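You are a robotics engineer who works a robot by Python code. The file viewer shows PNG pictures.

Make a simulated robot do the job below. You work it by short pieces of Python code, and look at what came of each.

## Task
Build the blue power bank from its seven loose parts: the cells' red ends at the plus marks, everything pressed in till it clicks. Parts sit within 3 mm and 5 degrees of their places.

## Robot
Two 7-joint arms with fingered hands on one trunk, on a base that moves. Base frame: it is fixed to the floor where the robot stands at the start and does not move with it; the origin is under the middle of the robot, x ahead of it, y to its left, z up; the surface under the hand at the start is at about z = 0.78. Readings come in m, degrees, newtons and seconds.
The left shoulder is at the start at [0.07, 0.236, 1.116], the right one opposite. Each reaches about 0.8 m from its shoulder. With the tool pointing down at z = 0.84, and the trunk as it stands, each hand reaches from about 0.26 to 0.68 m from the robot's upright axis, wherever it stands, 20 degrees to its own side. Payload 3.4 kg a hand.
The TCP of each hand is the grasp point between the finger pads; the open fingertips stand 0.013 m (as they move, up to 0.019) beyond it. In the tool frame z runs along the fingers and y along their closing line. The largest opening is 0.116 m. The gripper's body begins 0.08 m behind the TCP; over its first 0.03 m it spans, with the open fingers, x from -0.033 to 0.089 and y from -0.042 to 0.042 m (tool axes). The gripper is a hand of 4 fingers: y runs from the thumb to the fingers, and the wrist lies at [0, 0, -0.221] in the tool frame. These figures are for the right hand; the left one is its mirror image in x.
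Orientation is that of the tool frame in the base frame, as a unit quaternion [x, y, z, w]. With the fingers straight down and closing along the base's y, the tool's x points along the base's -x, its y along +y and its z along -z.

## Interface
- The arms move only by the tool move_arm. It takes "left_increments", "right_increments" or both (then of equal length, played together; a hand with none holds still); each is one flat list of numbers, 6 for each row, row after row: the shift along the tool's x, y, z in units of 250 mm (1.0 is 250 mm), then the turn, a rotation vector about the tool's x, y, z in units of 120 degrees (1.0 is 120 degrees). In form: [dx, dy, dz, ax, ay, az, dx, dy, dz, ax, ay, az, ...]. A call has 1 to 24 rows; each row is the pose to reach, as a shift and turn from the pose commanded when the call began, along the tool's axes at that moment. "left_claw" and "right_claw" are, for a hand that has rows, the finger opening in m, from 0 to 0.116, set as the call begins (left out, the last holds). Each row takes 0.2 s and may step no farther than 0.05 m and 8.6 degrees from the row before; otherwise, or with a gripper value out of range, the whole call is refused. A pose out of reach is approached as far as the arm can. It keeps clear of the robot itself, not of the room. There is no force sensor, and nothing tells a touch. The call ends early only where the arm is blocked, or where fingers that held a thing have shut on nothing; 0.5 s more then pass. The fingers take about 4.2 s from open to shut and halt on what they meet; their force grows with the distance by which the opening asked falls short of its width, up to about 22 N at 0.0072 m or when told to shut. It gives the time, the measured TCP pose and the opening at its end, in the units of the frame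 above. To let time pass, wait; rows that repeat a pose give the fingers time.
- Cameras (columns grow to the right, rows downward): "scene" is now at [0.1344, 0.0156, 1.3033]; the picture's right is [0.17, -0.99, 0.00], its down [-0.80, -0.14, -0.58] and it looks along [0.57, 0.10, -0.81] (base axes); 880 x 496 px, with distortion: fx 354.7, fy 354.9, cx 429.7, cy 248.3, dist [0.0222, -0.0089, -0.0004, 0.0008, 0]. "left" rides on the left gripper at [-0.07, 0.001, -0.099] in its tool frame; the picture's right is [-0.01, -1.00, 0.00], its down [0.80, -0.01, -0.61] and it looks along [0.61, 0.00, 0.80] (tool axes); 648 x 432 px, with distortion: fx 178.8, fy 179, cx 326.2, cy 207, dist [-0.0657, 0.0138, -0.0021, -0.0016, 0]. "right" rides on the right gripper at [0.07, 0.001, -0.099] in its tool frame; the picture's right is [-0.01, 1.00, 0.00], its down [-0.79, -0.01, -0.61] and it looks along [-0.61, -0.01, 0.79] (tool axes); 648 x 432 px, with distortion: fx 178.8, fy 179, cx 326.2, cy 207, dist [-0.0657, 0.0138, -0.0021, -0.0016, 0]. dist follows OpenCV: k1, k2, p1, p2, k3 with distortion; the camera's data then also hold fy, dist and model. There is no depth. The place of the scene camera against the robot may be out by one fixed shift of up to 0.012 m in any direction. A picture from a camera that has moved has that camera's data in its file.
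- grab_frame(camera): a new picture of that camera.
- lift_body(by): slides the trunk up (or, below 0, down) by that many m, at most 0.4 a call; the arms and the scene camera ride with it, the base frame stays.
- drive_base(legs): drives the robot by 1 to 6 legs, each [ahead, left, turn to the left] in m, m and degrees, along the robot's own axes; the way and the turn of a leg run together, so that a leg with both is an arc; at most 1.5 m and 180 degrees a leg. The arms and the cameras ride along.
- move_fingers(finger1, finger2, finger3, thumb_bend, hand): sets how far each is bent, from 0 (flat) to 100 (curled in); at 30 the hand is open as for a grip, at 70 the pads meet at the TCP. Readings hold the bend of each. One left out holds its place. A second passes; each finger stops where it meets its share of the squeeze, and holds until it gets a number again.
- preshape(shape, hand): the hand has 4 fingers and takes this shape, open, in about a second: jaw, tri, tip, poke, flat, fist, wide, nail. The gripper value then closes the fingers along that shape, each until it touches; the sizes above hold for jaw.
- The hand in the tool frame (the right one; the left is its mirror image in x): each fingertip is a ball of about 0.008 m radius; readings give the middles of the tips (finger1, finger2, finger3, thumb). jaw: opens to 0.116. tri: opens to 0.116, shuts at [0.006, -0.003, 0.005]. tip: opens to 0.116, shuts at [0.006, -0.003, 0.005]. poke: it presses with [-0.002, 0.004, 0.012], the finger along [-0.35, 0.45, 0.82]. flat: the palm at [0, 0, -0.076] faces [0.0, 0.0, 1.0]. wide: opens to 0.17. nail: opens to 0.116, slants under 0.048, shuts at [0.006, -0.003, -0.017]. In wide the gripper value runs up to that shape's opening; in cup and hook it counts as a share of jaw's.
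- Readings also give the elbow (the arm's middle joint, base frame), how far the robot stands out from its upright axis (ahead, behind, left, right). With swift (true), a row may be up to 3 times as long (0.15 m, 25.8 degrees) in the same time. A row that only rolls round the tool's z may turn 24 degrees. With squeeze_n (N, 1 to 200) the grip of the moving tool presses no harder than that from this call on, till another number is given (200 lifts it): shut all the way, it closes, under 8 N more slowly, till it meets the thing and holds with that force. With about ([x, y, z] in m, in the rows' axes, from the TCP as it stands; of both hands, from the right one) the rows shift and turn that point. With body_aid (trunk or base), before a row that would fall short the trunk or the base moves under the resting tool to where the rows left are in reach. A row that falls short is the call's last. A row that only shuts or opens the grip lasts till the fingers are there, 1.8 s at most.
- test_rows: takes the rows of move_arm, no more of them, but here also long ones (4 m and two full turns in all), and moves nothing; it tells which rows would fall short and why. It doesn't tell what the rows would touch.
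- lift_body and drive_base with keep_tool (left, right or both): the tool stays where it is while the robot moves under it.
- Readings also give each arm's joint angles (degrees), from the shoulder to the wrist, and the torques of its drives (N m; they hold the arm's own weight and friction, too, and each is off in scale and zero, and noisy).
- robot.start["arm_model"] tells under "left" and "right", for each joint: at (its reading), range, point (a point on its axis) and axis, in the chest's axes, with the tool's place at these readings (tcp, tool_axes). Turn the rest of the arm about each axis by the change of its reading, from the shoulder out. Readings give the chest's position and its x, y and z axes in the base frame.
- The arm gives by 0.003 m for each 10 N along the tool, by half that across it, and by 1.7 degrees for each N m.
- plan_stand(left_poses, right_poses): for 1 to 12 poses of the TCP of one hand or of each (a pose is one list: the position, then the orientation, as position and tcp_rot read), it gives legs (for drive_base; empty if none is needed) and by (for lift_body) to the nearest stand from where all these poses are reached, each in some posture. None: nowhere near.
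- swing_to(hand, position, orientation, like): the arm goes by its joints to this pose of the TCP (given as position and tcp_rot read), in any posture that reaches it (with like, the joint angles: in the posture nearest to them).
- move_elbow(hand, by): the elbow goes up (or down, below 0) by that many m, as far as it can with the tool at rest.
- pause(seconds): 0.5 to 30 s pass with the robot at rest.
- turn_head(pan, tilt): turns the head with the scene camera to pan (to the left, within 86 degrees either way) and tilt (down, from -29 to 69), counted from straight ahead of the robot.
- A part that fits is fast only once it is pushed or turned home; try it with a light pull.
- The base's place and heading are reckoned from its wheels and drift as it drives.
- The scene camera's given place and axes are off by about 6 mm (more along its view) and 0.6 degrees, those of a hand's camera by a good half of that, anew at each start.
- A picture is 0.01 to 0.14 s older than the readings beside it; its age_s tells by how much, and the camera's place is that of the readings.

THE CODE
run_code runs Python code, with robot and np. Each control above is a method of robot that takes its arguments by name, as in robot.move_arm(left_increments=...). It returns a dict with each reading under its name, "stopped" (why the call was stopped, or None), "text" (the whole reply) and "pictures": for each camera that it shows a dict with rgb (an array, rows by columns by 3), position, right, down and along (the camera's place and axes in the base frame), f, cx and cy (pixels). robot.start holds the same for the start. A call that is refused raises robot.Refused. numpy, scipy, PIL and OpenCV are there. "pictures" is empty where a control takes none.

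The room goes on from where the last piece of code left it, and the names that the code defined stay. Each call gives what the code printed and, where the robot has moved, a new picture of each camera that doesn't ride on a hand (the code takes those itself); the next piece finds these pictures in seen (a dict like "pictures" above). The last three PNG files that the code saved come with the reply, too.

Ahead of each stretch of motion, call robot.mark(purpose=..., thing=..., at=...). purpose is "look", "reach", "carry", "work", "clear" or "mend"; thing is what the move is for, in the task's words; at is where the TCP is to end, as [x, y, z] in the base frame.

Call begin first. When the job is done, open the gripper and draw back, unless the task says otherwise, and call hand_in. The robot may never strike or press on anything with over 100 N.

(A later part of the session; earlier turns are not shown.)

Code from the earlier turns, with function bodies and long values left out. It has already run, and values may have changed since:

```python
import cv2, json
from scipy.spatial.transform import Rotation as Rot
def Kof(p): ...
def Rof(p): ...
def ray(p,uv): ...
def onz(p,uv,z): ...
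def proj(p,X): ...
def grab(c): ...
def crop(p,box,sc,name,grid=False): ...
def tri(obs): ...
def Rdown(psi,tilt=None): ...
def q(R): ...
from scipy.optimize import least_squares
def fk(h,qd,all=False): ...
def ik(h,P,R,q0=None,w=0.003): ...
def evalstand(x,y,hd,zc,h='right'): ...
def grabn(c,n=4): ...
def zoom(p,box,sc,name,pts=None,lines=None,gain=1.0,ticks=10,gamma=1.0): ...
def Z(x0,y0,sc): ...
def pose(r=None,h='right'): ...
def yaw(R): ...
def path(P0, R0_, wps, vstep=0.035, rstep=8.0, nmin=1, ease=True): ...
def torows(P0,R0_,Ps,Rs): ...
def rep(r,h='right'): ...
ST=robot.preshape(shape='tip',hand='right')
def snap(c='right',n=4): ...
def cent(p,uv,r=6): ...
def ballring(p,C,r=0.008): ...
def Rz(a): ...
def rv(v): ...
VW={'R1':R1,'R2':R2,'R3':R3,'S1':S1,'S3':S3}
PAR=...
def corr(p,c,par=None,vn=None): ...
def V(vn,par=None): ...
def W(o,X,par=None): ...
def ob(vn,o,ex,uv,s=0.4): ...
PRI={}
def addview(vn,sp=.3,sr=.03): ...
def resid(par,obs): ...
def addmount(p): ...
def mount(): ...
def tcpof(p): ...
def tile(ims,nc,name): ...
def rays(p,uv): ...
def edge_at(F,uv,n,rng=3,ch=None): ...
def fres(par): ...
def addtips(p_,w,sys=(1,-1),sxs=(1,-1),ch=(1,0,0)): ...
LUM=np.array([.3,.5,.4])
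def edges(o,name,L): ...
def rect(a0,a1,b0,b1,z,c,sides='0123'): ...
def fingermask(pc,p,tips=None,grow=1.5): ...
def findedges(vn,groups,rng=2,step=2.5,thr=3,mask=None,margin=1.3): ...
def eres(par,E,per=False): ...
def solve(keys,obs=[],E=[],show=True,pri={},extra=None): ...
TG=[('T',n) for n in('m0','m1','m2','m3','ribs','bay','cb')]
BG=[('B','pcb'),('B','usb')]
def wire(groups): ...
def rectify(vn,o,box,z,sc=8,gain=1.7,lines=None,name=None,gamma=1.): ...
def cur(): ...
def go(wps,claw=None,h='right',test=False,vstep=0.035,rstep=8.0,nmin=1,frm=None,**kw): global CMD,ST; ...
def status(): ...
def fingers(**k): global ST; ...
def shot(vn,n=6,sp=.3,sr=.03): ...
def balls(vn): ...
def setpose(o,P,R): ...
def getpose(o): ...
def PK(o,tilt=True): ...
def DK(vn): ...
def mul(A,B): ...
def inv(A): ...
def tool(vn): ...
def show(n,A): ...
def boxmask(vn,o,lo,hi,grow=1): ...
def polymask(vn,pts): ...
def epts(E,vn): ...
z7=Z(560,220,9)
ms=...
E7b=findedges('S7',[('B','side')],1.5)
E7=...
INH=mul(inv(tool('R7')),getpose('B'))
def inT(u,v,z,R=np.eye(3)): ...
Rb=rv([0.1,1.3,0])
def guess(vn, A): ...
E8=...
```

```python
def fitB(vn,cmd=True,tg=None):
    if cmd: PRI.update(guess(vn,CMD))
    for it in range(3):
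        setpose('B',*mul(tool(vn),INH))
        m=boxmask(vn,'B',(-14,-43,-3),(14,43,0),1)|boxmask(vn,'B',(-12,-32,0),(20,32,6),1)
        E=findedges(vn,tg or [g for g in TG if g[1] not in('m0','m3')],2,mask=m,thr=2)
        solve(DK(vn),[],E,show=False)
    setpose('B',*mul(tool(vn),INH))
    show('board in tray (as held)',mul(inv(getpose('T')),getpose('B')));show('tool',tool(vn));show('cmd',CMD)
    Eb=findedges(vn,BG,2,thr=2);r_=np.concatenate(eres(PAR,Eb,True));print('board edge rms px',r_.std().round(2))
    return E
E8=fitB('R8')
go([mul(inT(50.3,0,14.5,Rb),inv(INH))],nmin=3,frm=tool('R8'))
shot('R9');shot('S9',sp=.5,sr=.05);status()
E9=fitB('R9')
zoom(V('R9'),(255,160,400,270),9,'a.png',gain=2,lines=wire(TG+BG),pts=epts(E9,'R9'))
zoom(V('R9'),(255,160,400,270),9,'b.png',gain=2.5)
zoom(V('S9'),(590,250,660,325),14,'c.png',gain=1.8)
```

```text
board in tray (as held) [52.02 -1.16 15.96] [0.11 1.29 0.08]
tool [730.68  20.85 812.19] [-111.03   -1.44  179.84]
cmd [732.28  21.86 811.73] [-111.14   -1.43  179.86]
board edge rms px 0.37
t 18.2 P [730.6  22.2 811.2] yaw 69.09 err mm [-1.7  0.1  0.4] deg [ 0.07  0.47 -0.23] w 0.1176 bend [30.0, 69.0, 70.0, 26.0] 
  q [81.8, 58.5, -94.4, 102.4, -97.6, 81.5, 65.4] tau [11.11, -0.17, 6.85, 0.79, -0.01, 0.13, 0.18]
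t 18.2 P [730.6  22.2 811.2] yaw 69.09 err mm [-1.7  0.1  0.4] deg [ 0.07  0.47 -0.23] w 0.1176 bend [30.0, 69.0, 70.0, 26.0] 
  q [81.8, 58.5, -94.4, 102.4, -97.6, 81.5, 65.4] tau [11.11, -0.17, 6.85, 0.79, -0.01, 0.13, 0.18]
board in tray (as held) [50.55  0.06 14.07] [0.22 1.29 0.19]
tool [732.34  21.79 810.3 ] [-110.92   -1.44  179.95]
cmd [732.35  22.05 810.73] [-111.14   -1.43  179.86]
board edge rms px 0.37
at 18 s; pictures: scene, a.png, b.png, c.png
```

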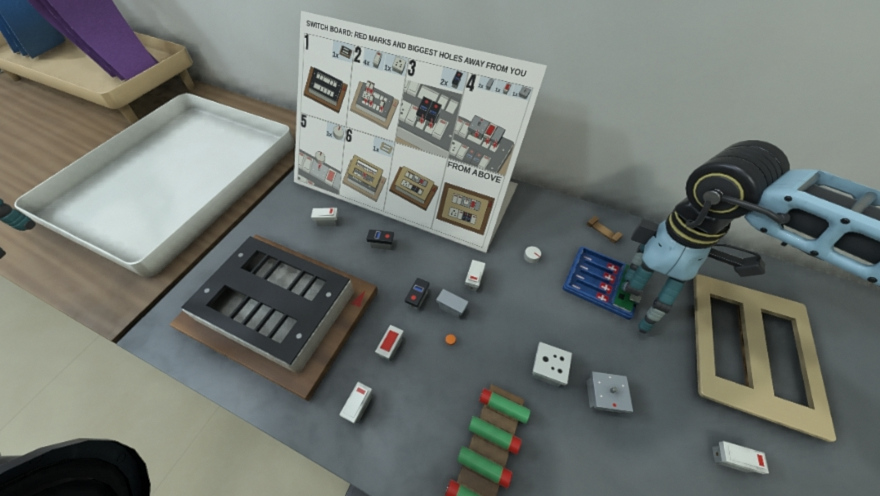

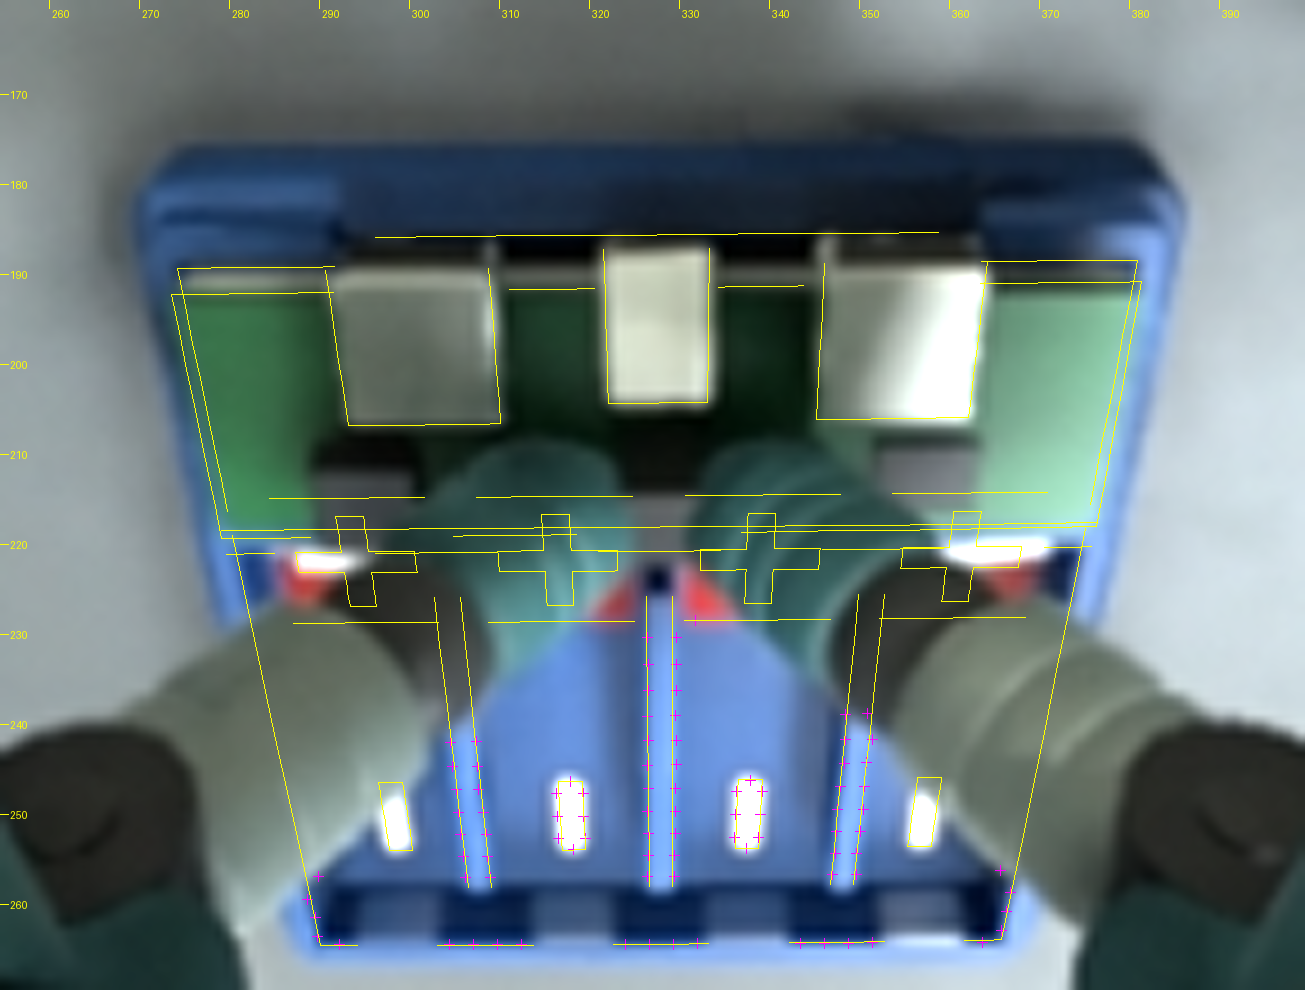

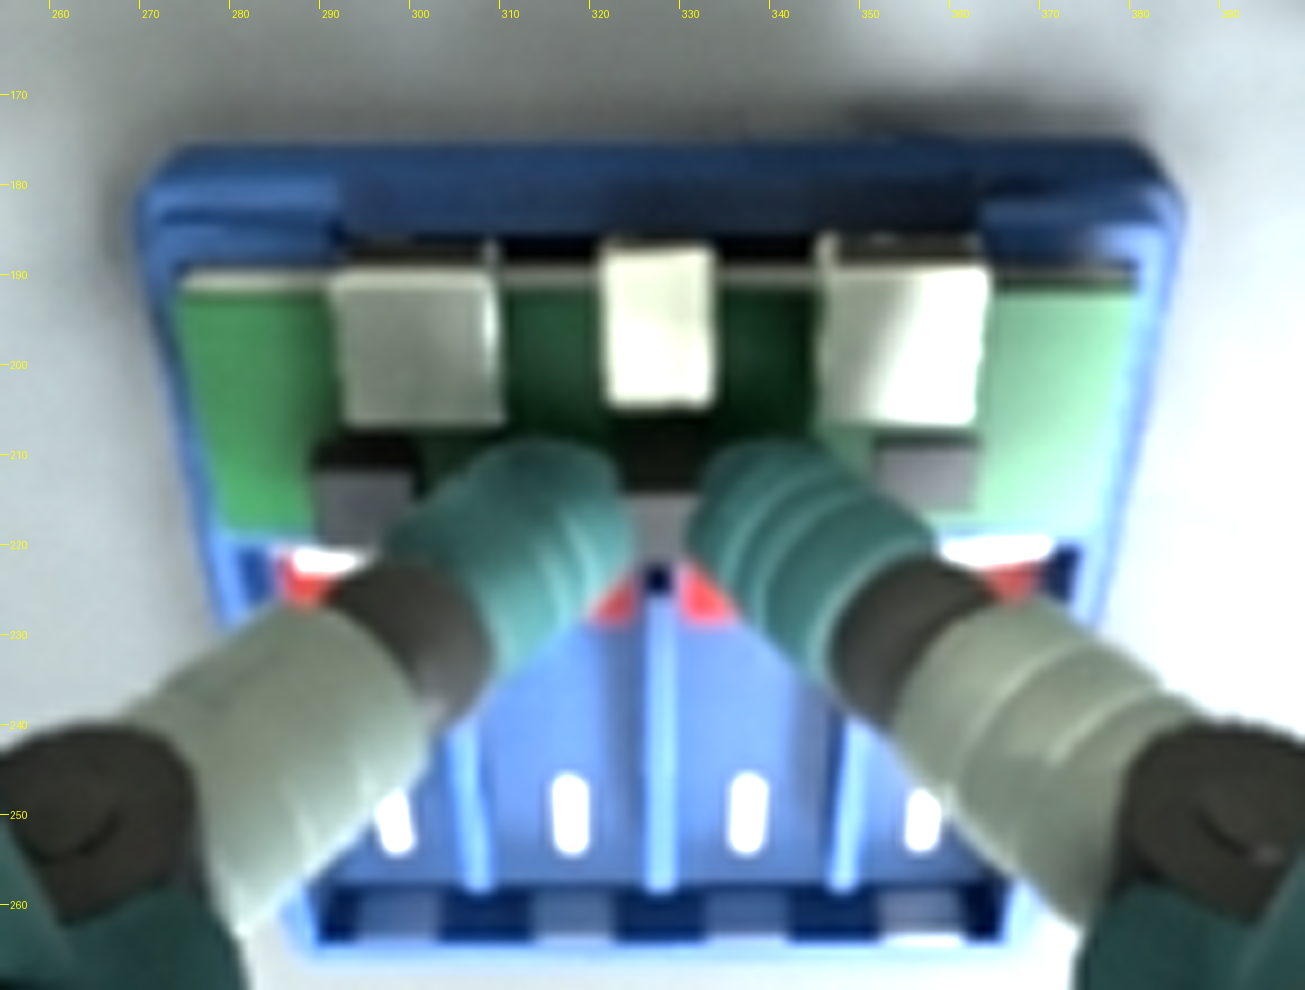

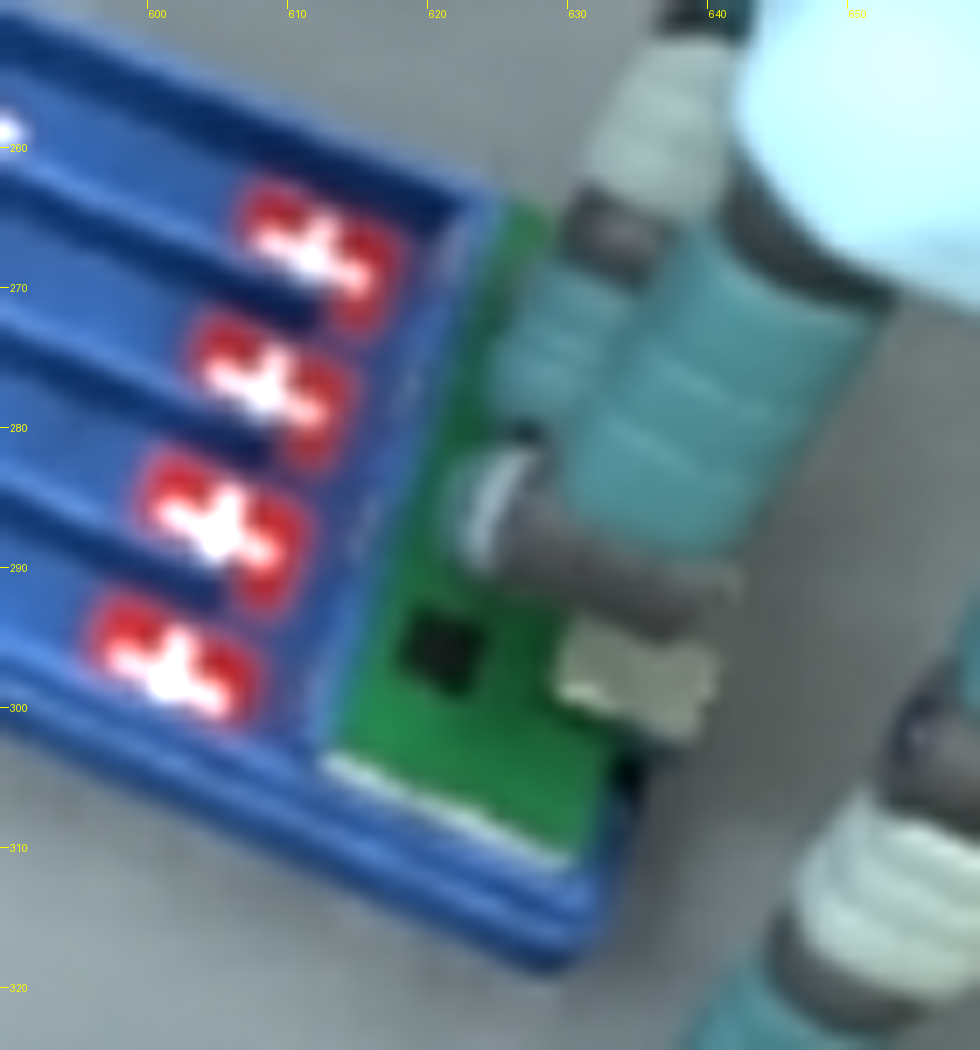

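```python
go([mul(inT(50.3,0.05,8.5,Rb),inv(INH))],nmin=5,frm=tool('R9'))
shot('R10');shot('S10',sp=.5,sr=.05);print(ST['right_fingertips'])
E=fitB('R10')
zoom(V('R10'),(255,160,400,280),9,'a.png',gain=2,lines=wire(TG+BG),pts=epts(E,'R10'))
zoom(V('R10'),(255,160,400,280),9,'b.png',gain=2.5)
zoom(V('S10'),(590,250,660,325),14,'c.png',gain=1.8)
```

```text
t 19.6 P [728.9  22.7 804.4] yaw 68.63 err mm [-3.5  0.7 -0.3] deg [0.16 0.49 0.23] w 0.1176 bend [30.0, 69.0, 70.0, 26.0] 
  q [81.1, 58.2, -94.6, 102.0, -98.0, 80.9, 65.9] tau [10.48, -0.12, 6.58, 0.86, -0.04, 0.06, 0.21]
[[0.0187, 0.0665, 0.0044], [-0.0185, 0.0111, 0.0023], [-0.0193, -0.0087, 0.0031], [0.0188, -0.0659, 0.0055]]
board in tray (as held) [51.03  0.01  8.07] [-0.04  1.37  0.08]
tool [732.09  21.35 804.28] [-111.18   -1.36  179.84]
cmd [732.4   22.03 804.73] [-111.14   -1.43  179.86]
board edge rms px 0.79
at 20 s; pictures: scene, a.png, b.png, c.png
```

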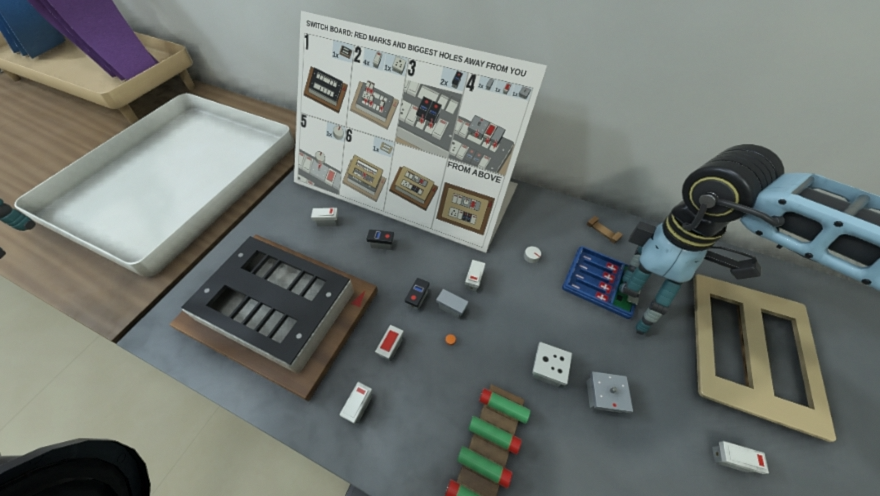

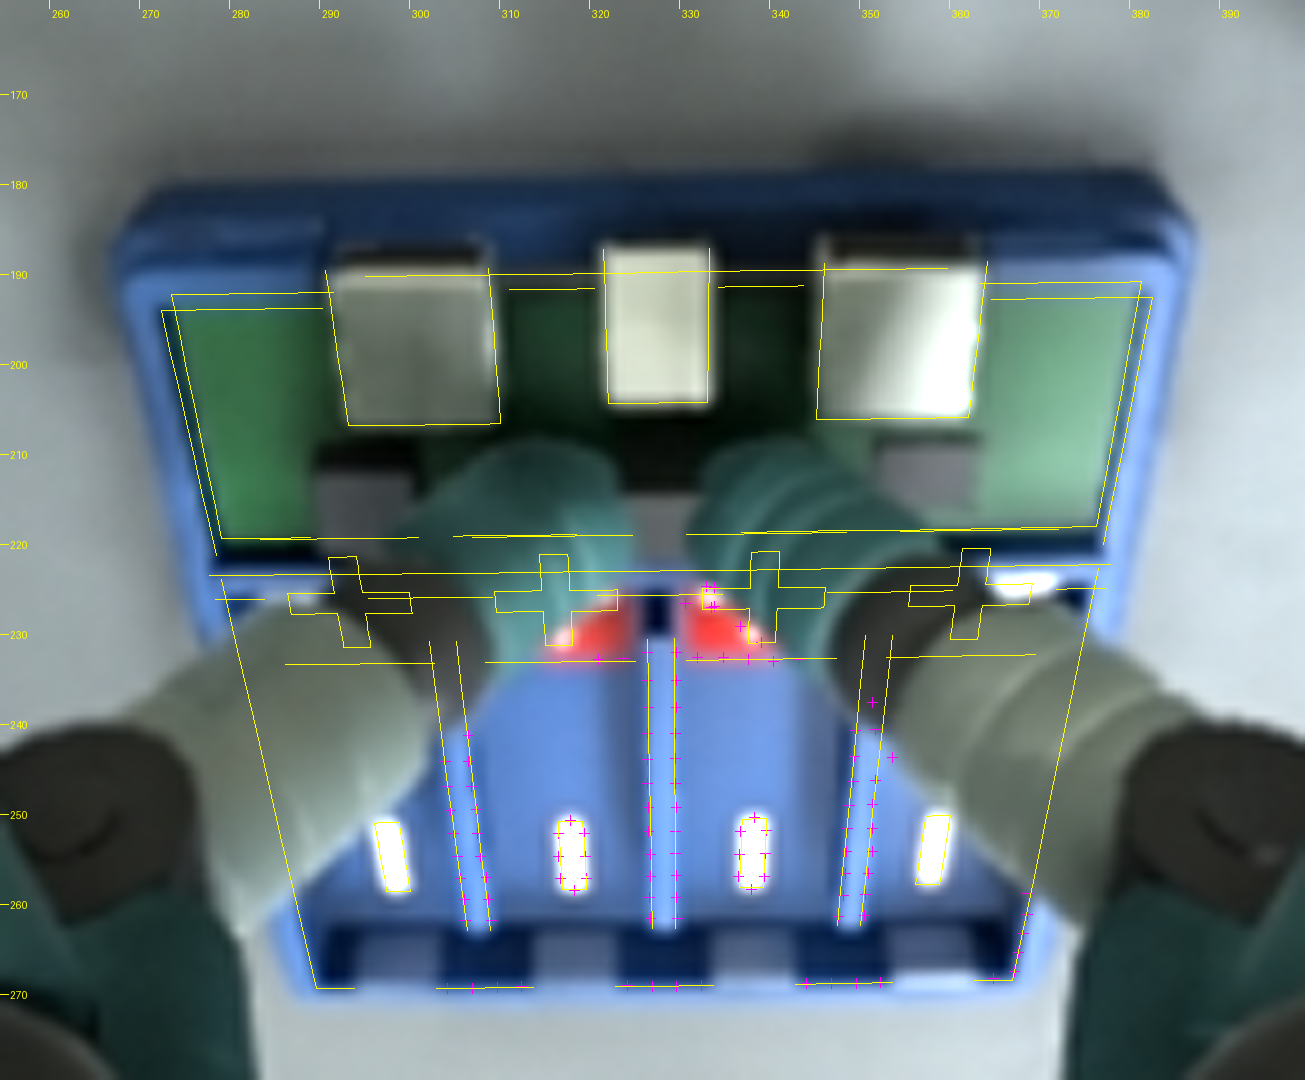

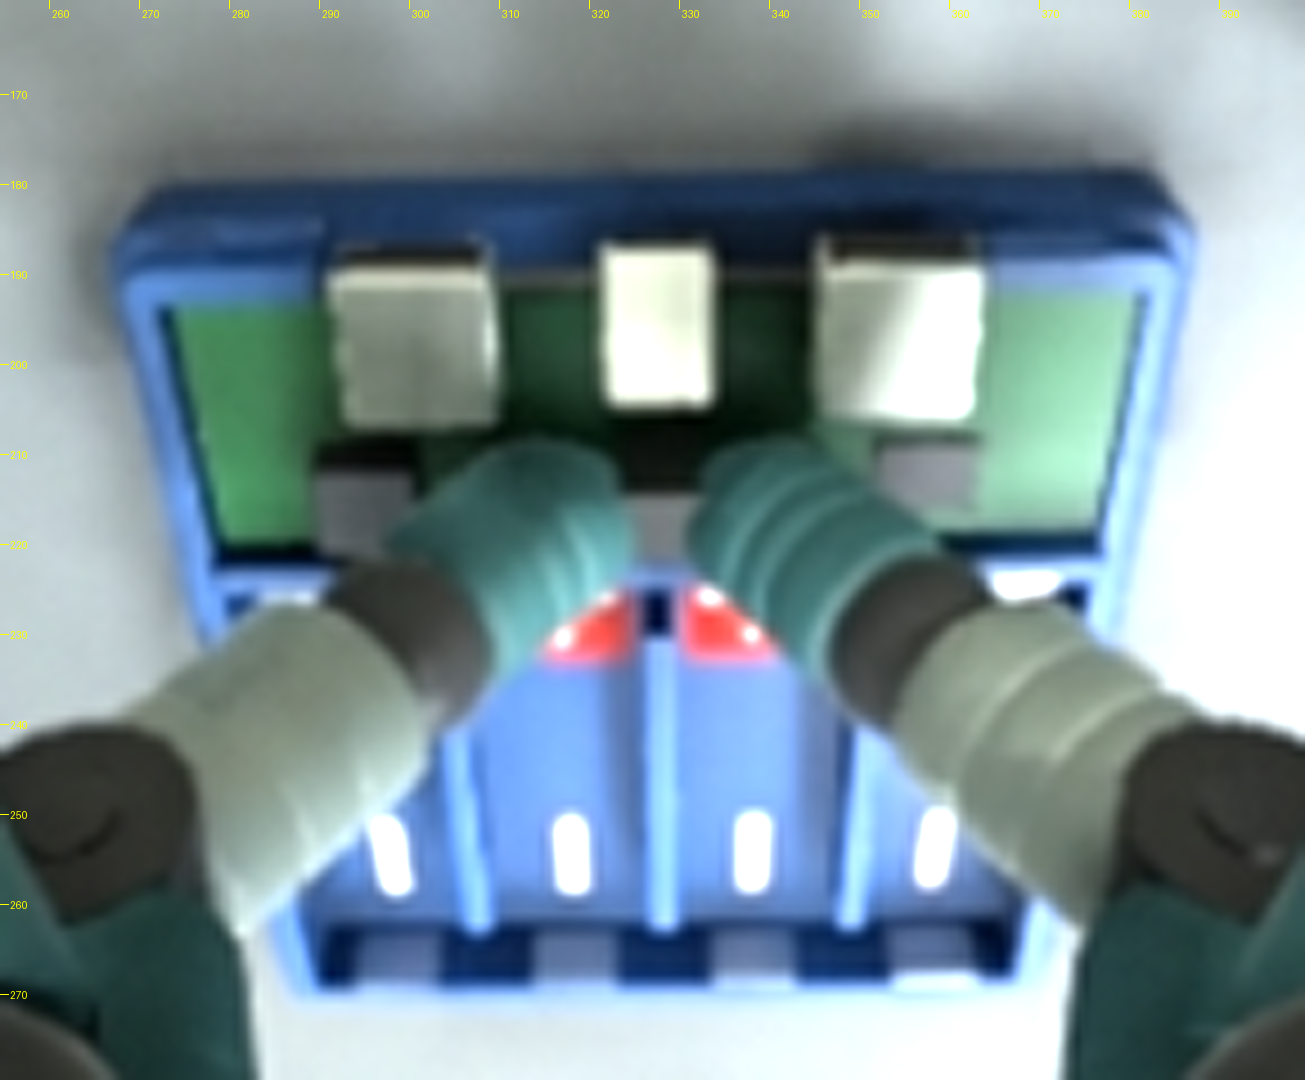

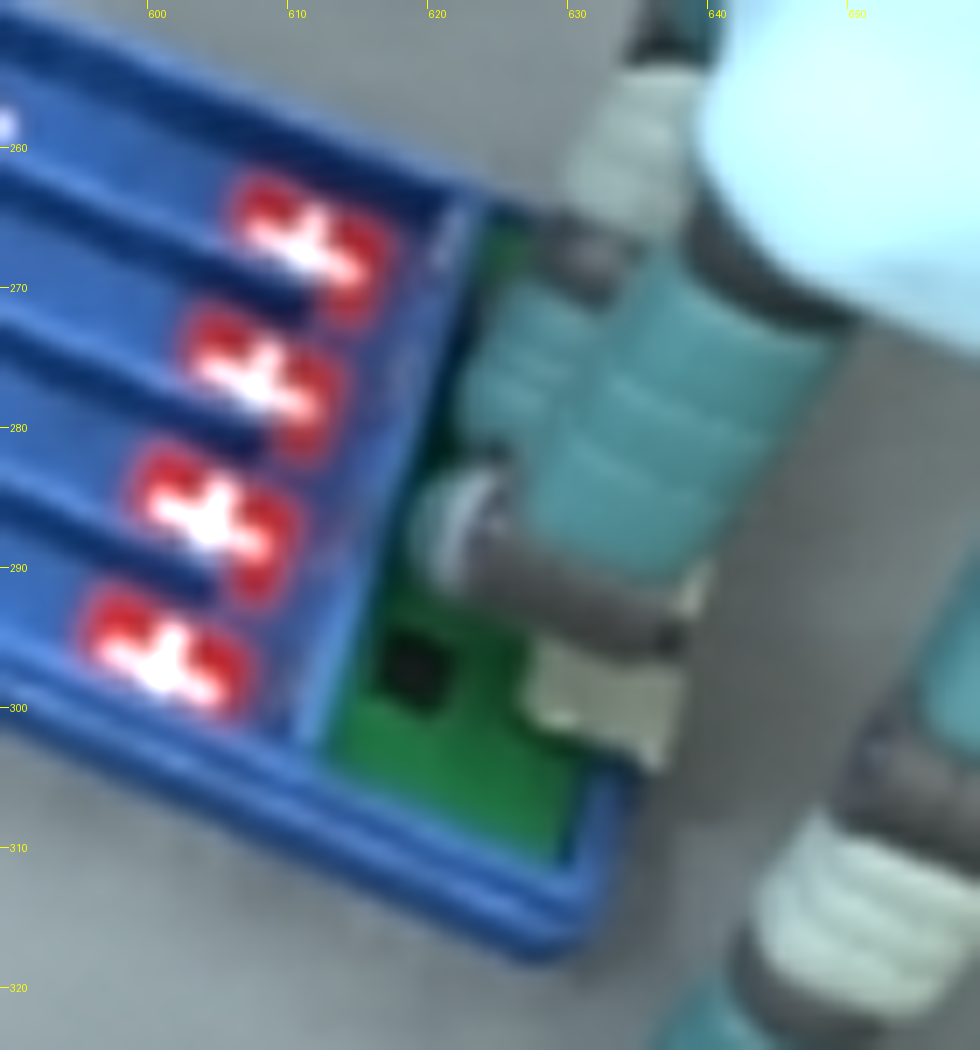

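```python
def jac(h='right',st=None):
    st=st or ST;q0=np.array(st[h+'_joint angles']);J=np.zeros((3,7));P0=fk(h,q0)[0]
    for i in range(7):
        q1=q0.copy();q1[i]+=.1;J[:,i]=(fk(h,q1)[0]-P0)/np.radians(.1)
    return J
def tare(L): 
    global TAU0
    TAU0=np.mean([VW[v]['st']['right_joint torques'] for v in L],0)
def force(st=None):
    st=st or ST;J=jac('right',st);d=np.array(st['right_joint torques'])-TAU0;w=1/np.array([.35,.35,.2,.2,.07,.07,.05])
    F=np.linalg.lstsq((J.T*w[:,None])[:4],-(d*w)[:4],rcond=None)[0];fz=-(J[2]*w*w*d)[:4].sum()/((J[2]*w)[:4]**2).sum()
    print('force on hand',F.round(1),'fz only %.1f'%fz,'dtau',d.round(2));return fz
tare(['R7','R8','R9'])
robot.mark(purpose='work',thing='circuit board of the power bank',at=[0.732,0.022,0.797])
def dz(d,n=3,dxy=(0,0),**k): go([(CMD[0]+np.array([dxy[0],dxy[1],d])/1000,CMD[1])],nmin=n,frm=CMD,**k)
dz(-7,5);force();print(ST['right_fingertips'])
shot('R11');shot('S11',sp=.5,sr=.05)
E=fitB('R11')
zoom(V('R11'),(255,160,400,280),9,'a.png',gain=2,lines=wire(TG+BG),pts=epts(E,'R11'))
zoom(V('R11'),(255,160,400,280),9,'b.png',gain=2.5)
zoom(V('S11'),(590,250,660,325),14,'c.png',gain=1.8)
```

```text
t 20.7 P [730.4  23.5 800.9] yaw 68.60 err mm [-2.   1.4  3.2] deg [0.17 0.44 0.27] w 0.1176 bend [30.0, 69.0, 70.0, 26.0] 
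  q [80.6, 58.0, -94.7, 101.6, -98.3, 80.3, 65.8] tau [8.22, 0.23, 4.91, 0.89, 0.03, -0.14, 0.15]
force on hand [-0.2 -0.4  5.8] fz only 5.5 dtau [-2.38 -0.14 -1.65 -0.12  0.13 -0.21 -0.05]
[[0.0187, 0.0665, 0.0044], [-0.019, 0.0105, 0.0028], [-0.0193, -0.0087, 0.0031], [0.0188, -0.0659, 0.0055]]
board in tray (as held) [50.51 -0.08  4.29] [-0.26  1.29  0.03]
tool [732.16  21.9  800.52] [-111.4    -1.44  179.79]
cmd [732.4   22.03 797.73] [-111.14   -1.43  179.86]
board edge rms px 0.41
at 21 s; pictures: scene, a.png, b.png, c.png
```

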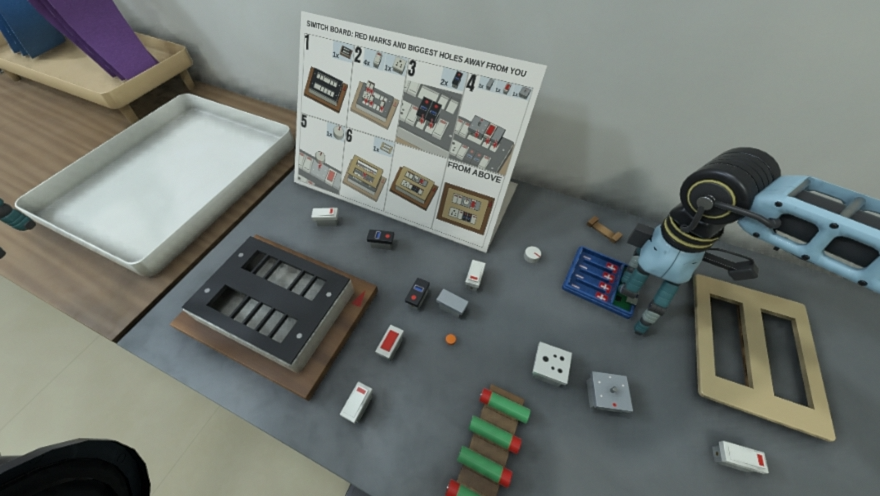

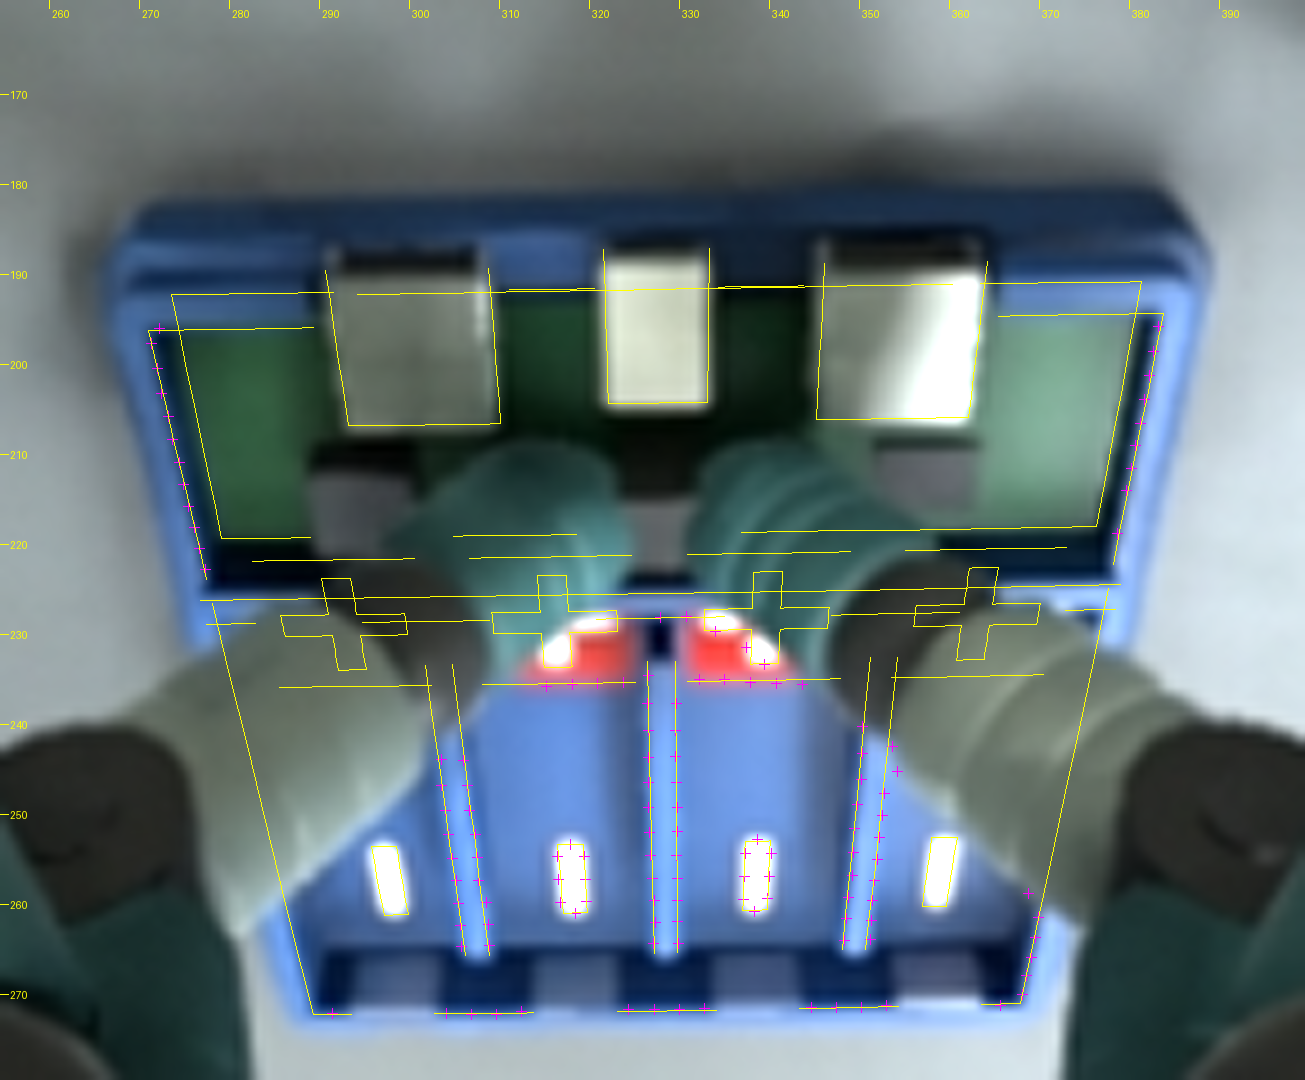

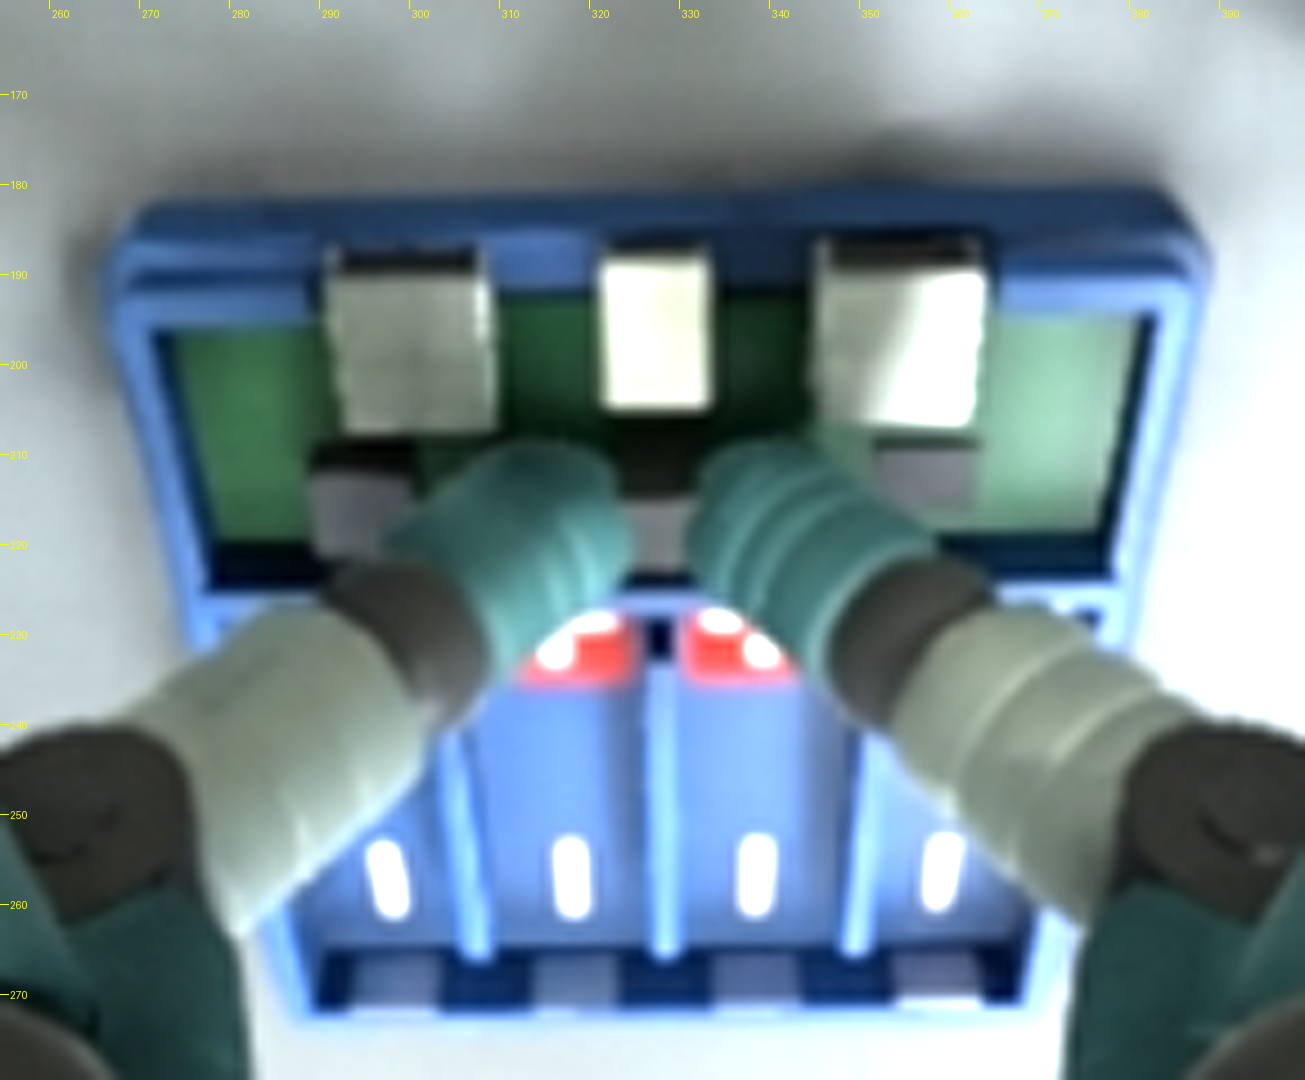

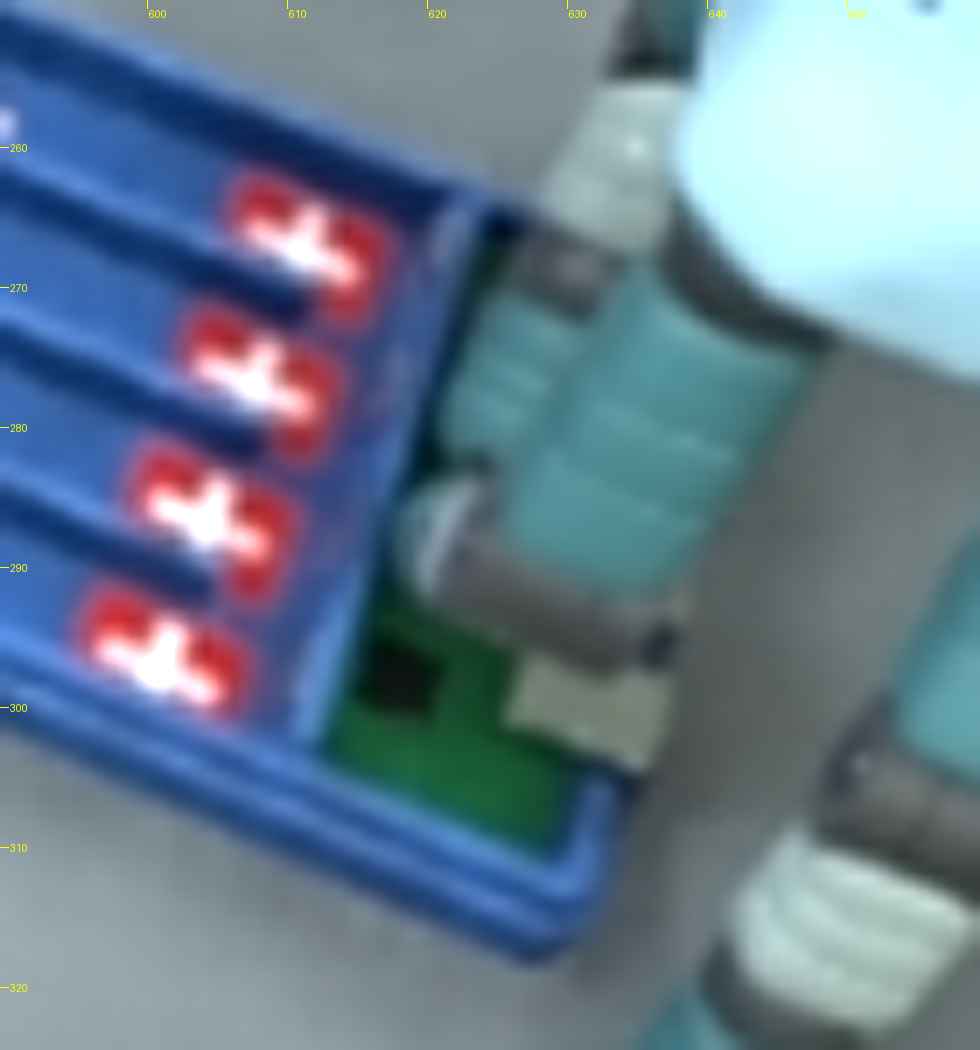

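```python
dz(-6,4);force();print(ST['right_fingertips'])
shot('R12');shot('S12',sp=.5,sr=.05)
PRI.update(guess('R12',tool('R11')));E=fitB('R12',cmd=False)
zoom(V('R12'),(255,160,400,280),9,'b.png',gain=2.5)
zoom(V('S12'),(590,250,660,325),14,'c.png',gain=1.8)
```

```text
t 21.7 P [729.4  22.2 800.1] yaw 68.58 err mm [-3.   0.1  8.4] deg [ 0.2  -0.07  0.28] w 0.1176 bend [30.0, 69.0, 70.0, 26.0] 
  q [80.3, 58.2, -94.5, 101.3, -98.3, 79.6, 65.3] tau [3.41, -0.17, 1.11, 0.63, -0.16, -0.24, 0.18]
force on hand [-0.5 -1.1 18.1] fz only 17.4 dtau [-7.19 -0.54 -5.45 -0.38 -0.06 -0.31 -0.02]
[[0.0187, 0.0665, 0.0044], [-0.0191, 0.0107, 0.0021], [-0.0195, -0.0085, 0.002], [0.0188, -0.0659, 0.0055]]
board in tray (as held) [50.79  0.03  3.74] [-0.33  1.55  0.06]
tool [732.13  21.55 799.91] [-111.46   -1.18  179.81]
cmd [732.4   22.03 791.73] [-111.14   -1.43  179.86]
board edge rms px 0.61
at 22 s; pictures: scene, b.png, c.png
```

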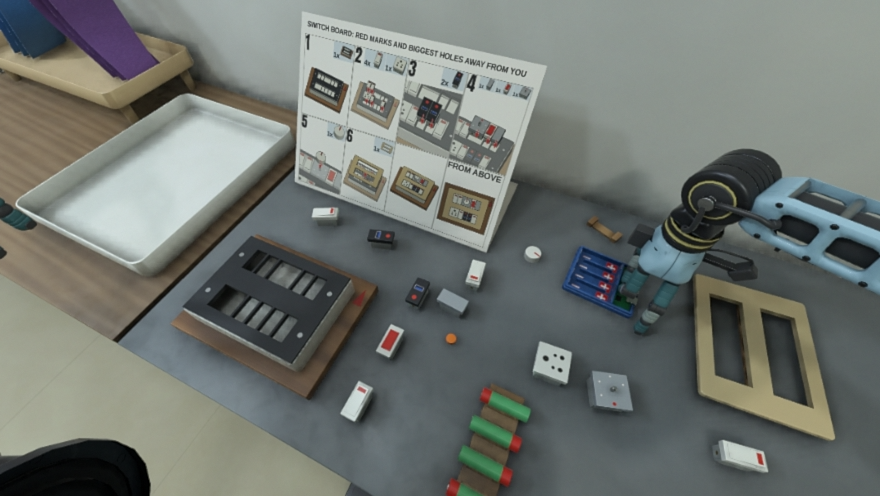

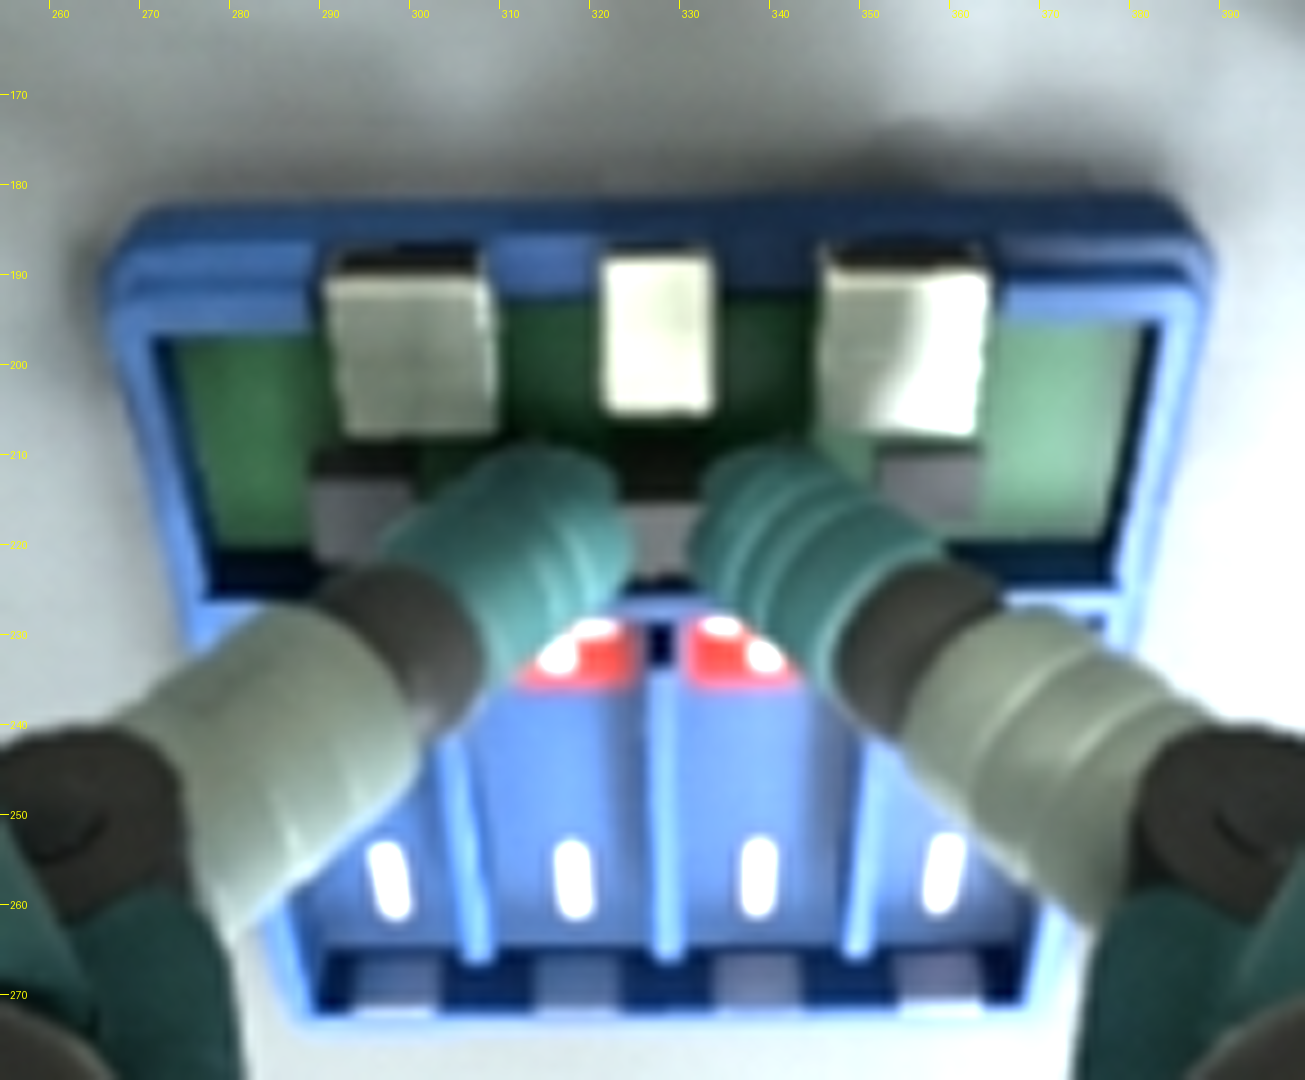

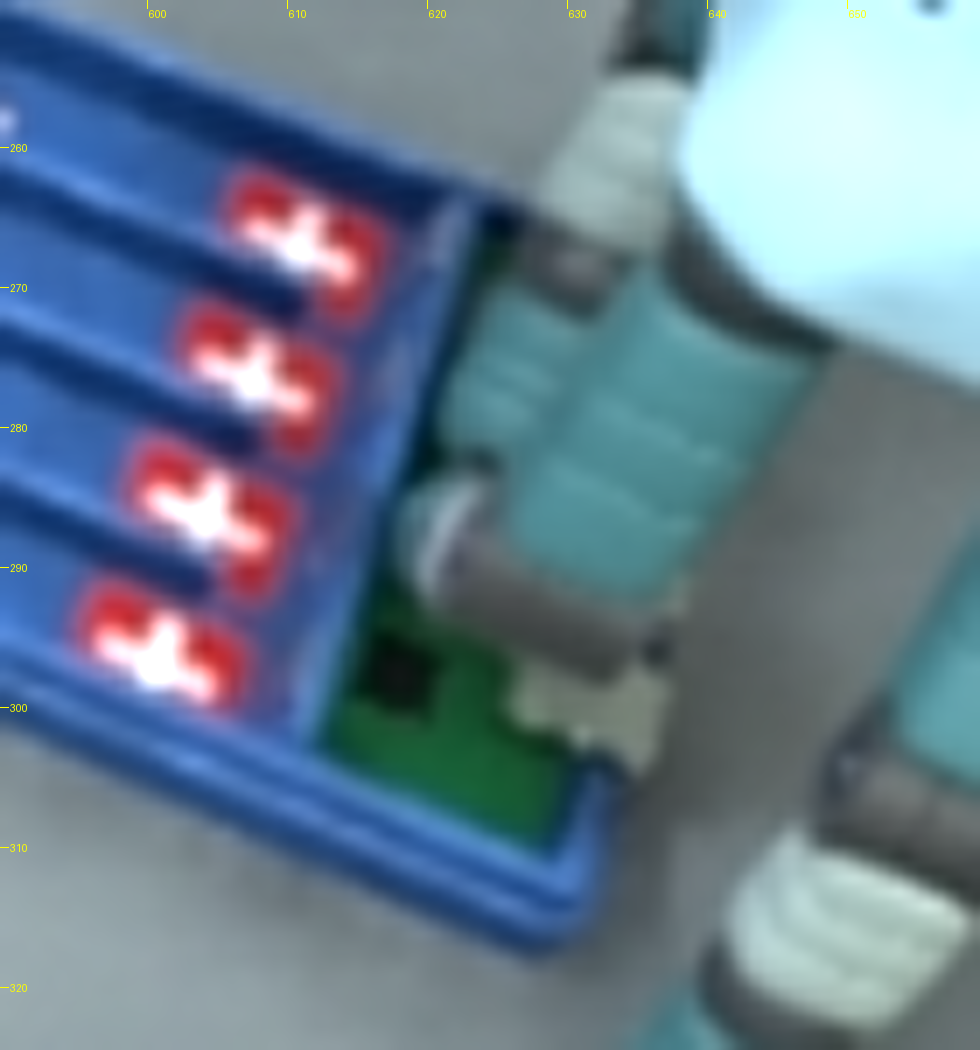

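```python
dz(12.5,5);force();print(ST['right_fingertips'])
shot('R13');shot('S13',sp=.5,sr=.05)
zoom(V('R13'),(255,160,400,280),9,'b.png',gain=2.5)
zoom(V('S13'),(590,250,660,325),14,'c.png',gain=1.8)
```

```text
t 23.2 P [730.3  22.  803.7] yaw 68.57 err mm [-2.1 -0.1 -0.5] deg [-0.05  0.33  0.29] w 0.1176 bend [30.0, 68.0, 69.0, 26.0] 
  q [80.8, 58.3, -94.2, 101.9, -97.9, 80.8, 65.6] tau [11.27, -0.19, 6.68, 1.3, -0.13, 0.13, 0.23]
force on hand [ 0.  -0.9 -0.6] fz only -0.9 dtau [ 0.67 -0.56  0.12  0.29 -0.03  0.06  0.03]
[[0.0187, 0.0665, 0.0044], [-0.0188, 0.0114, 0.003], [-0.0192, -0.0095, 0.003], [0.0188, -0.0659, 0.0055]]
at 23 s; pictures: scene, b.png, c.png
```

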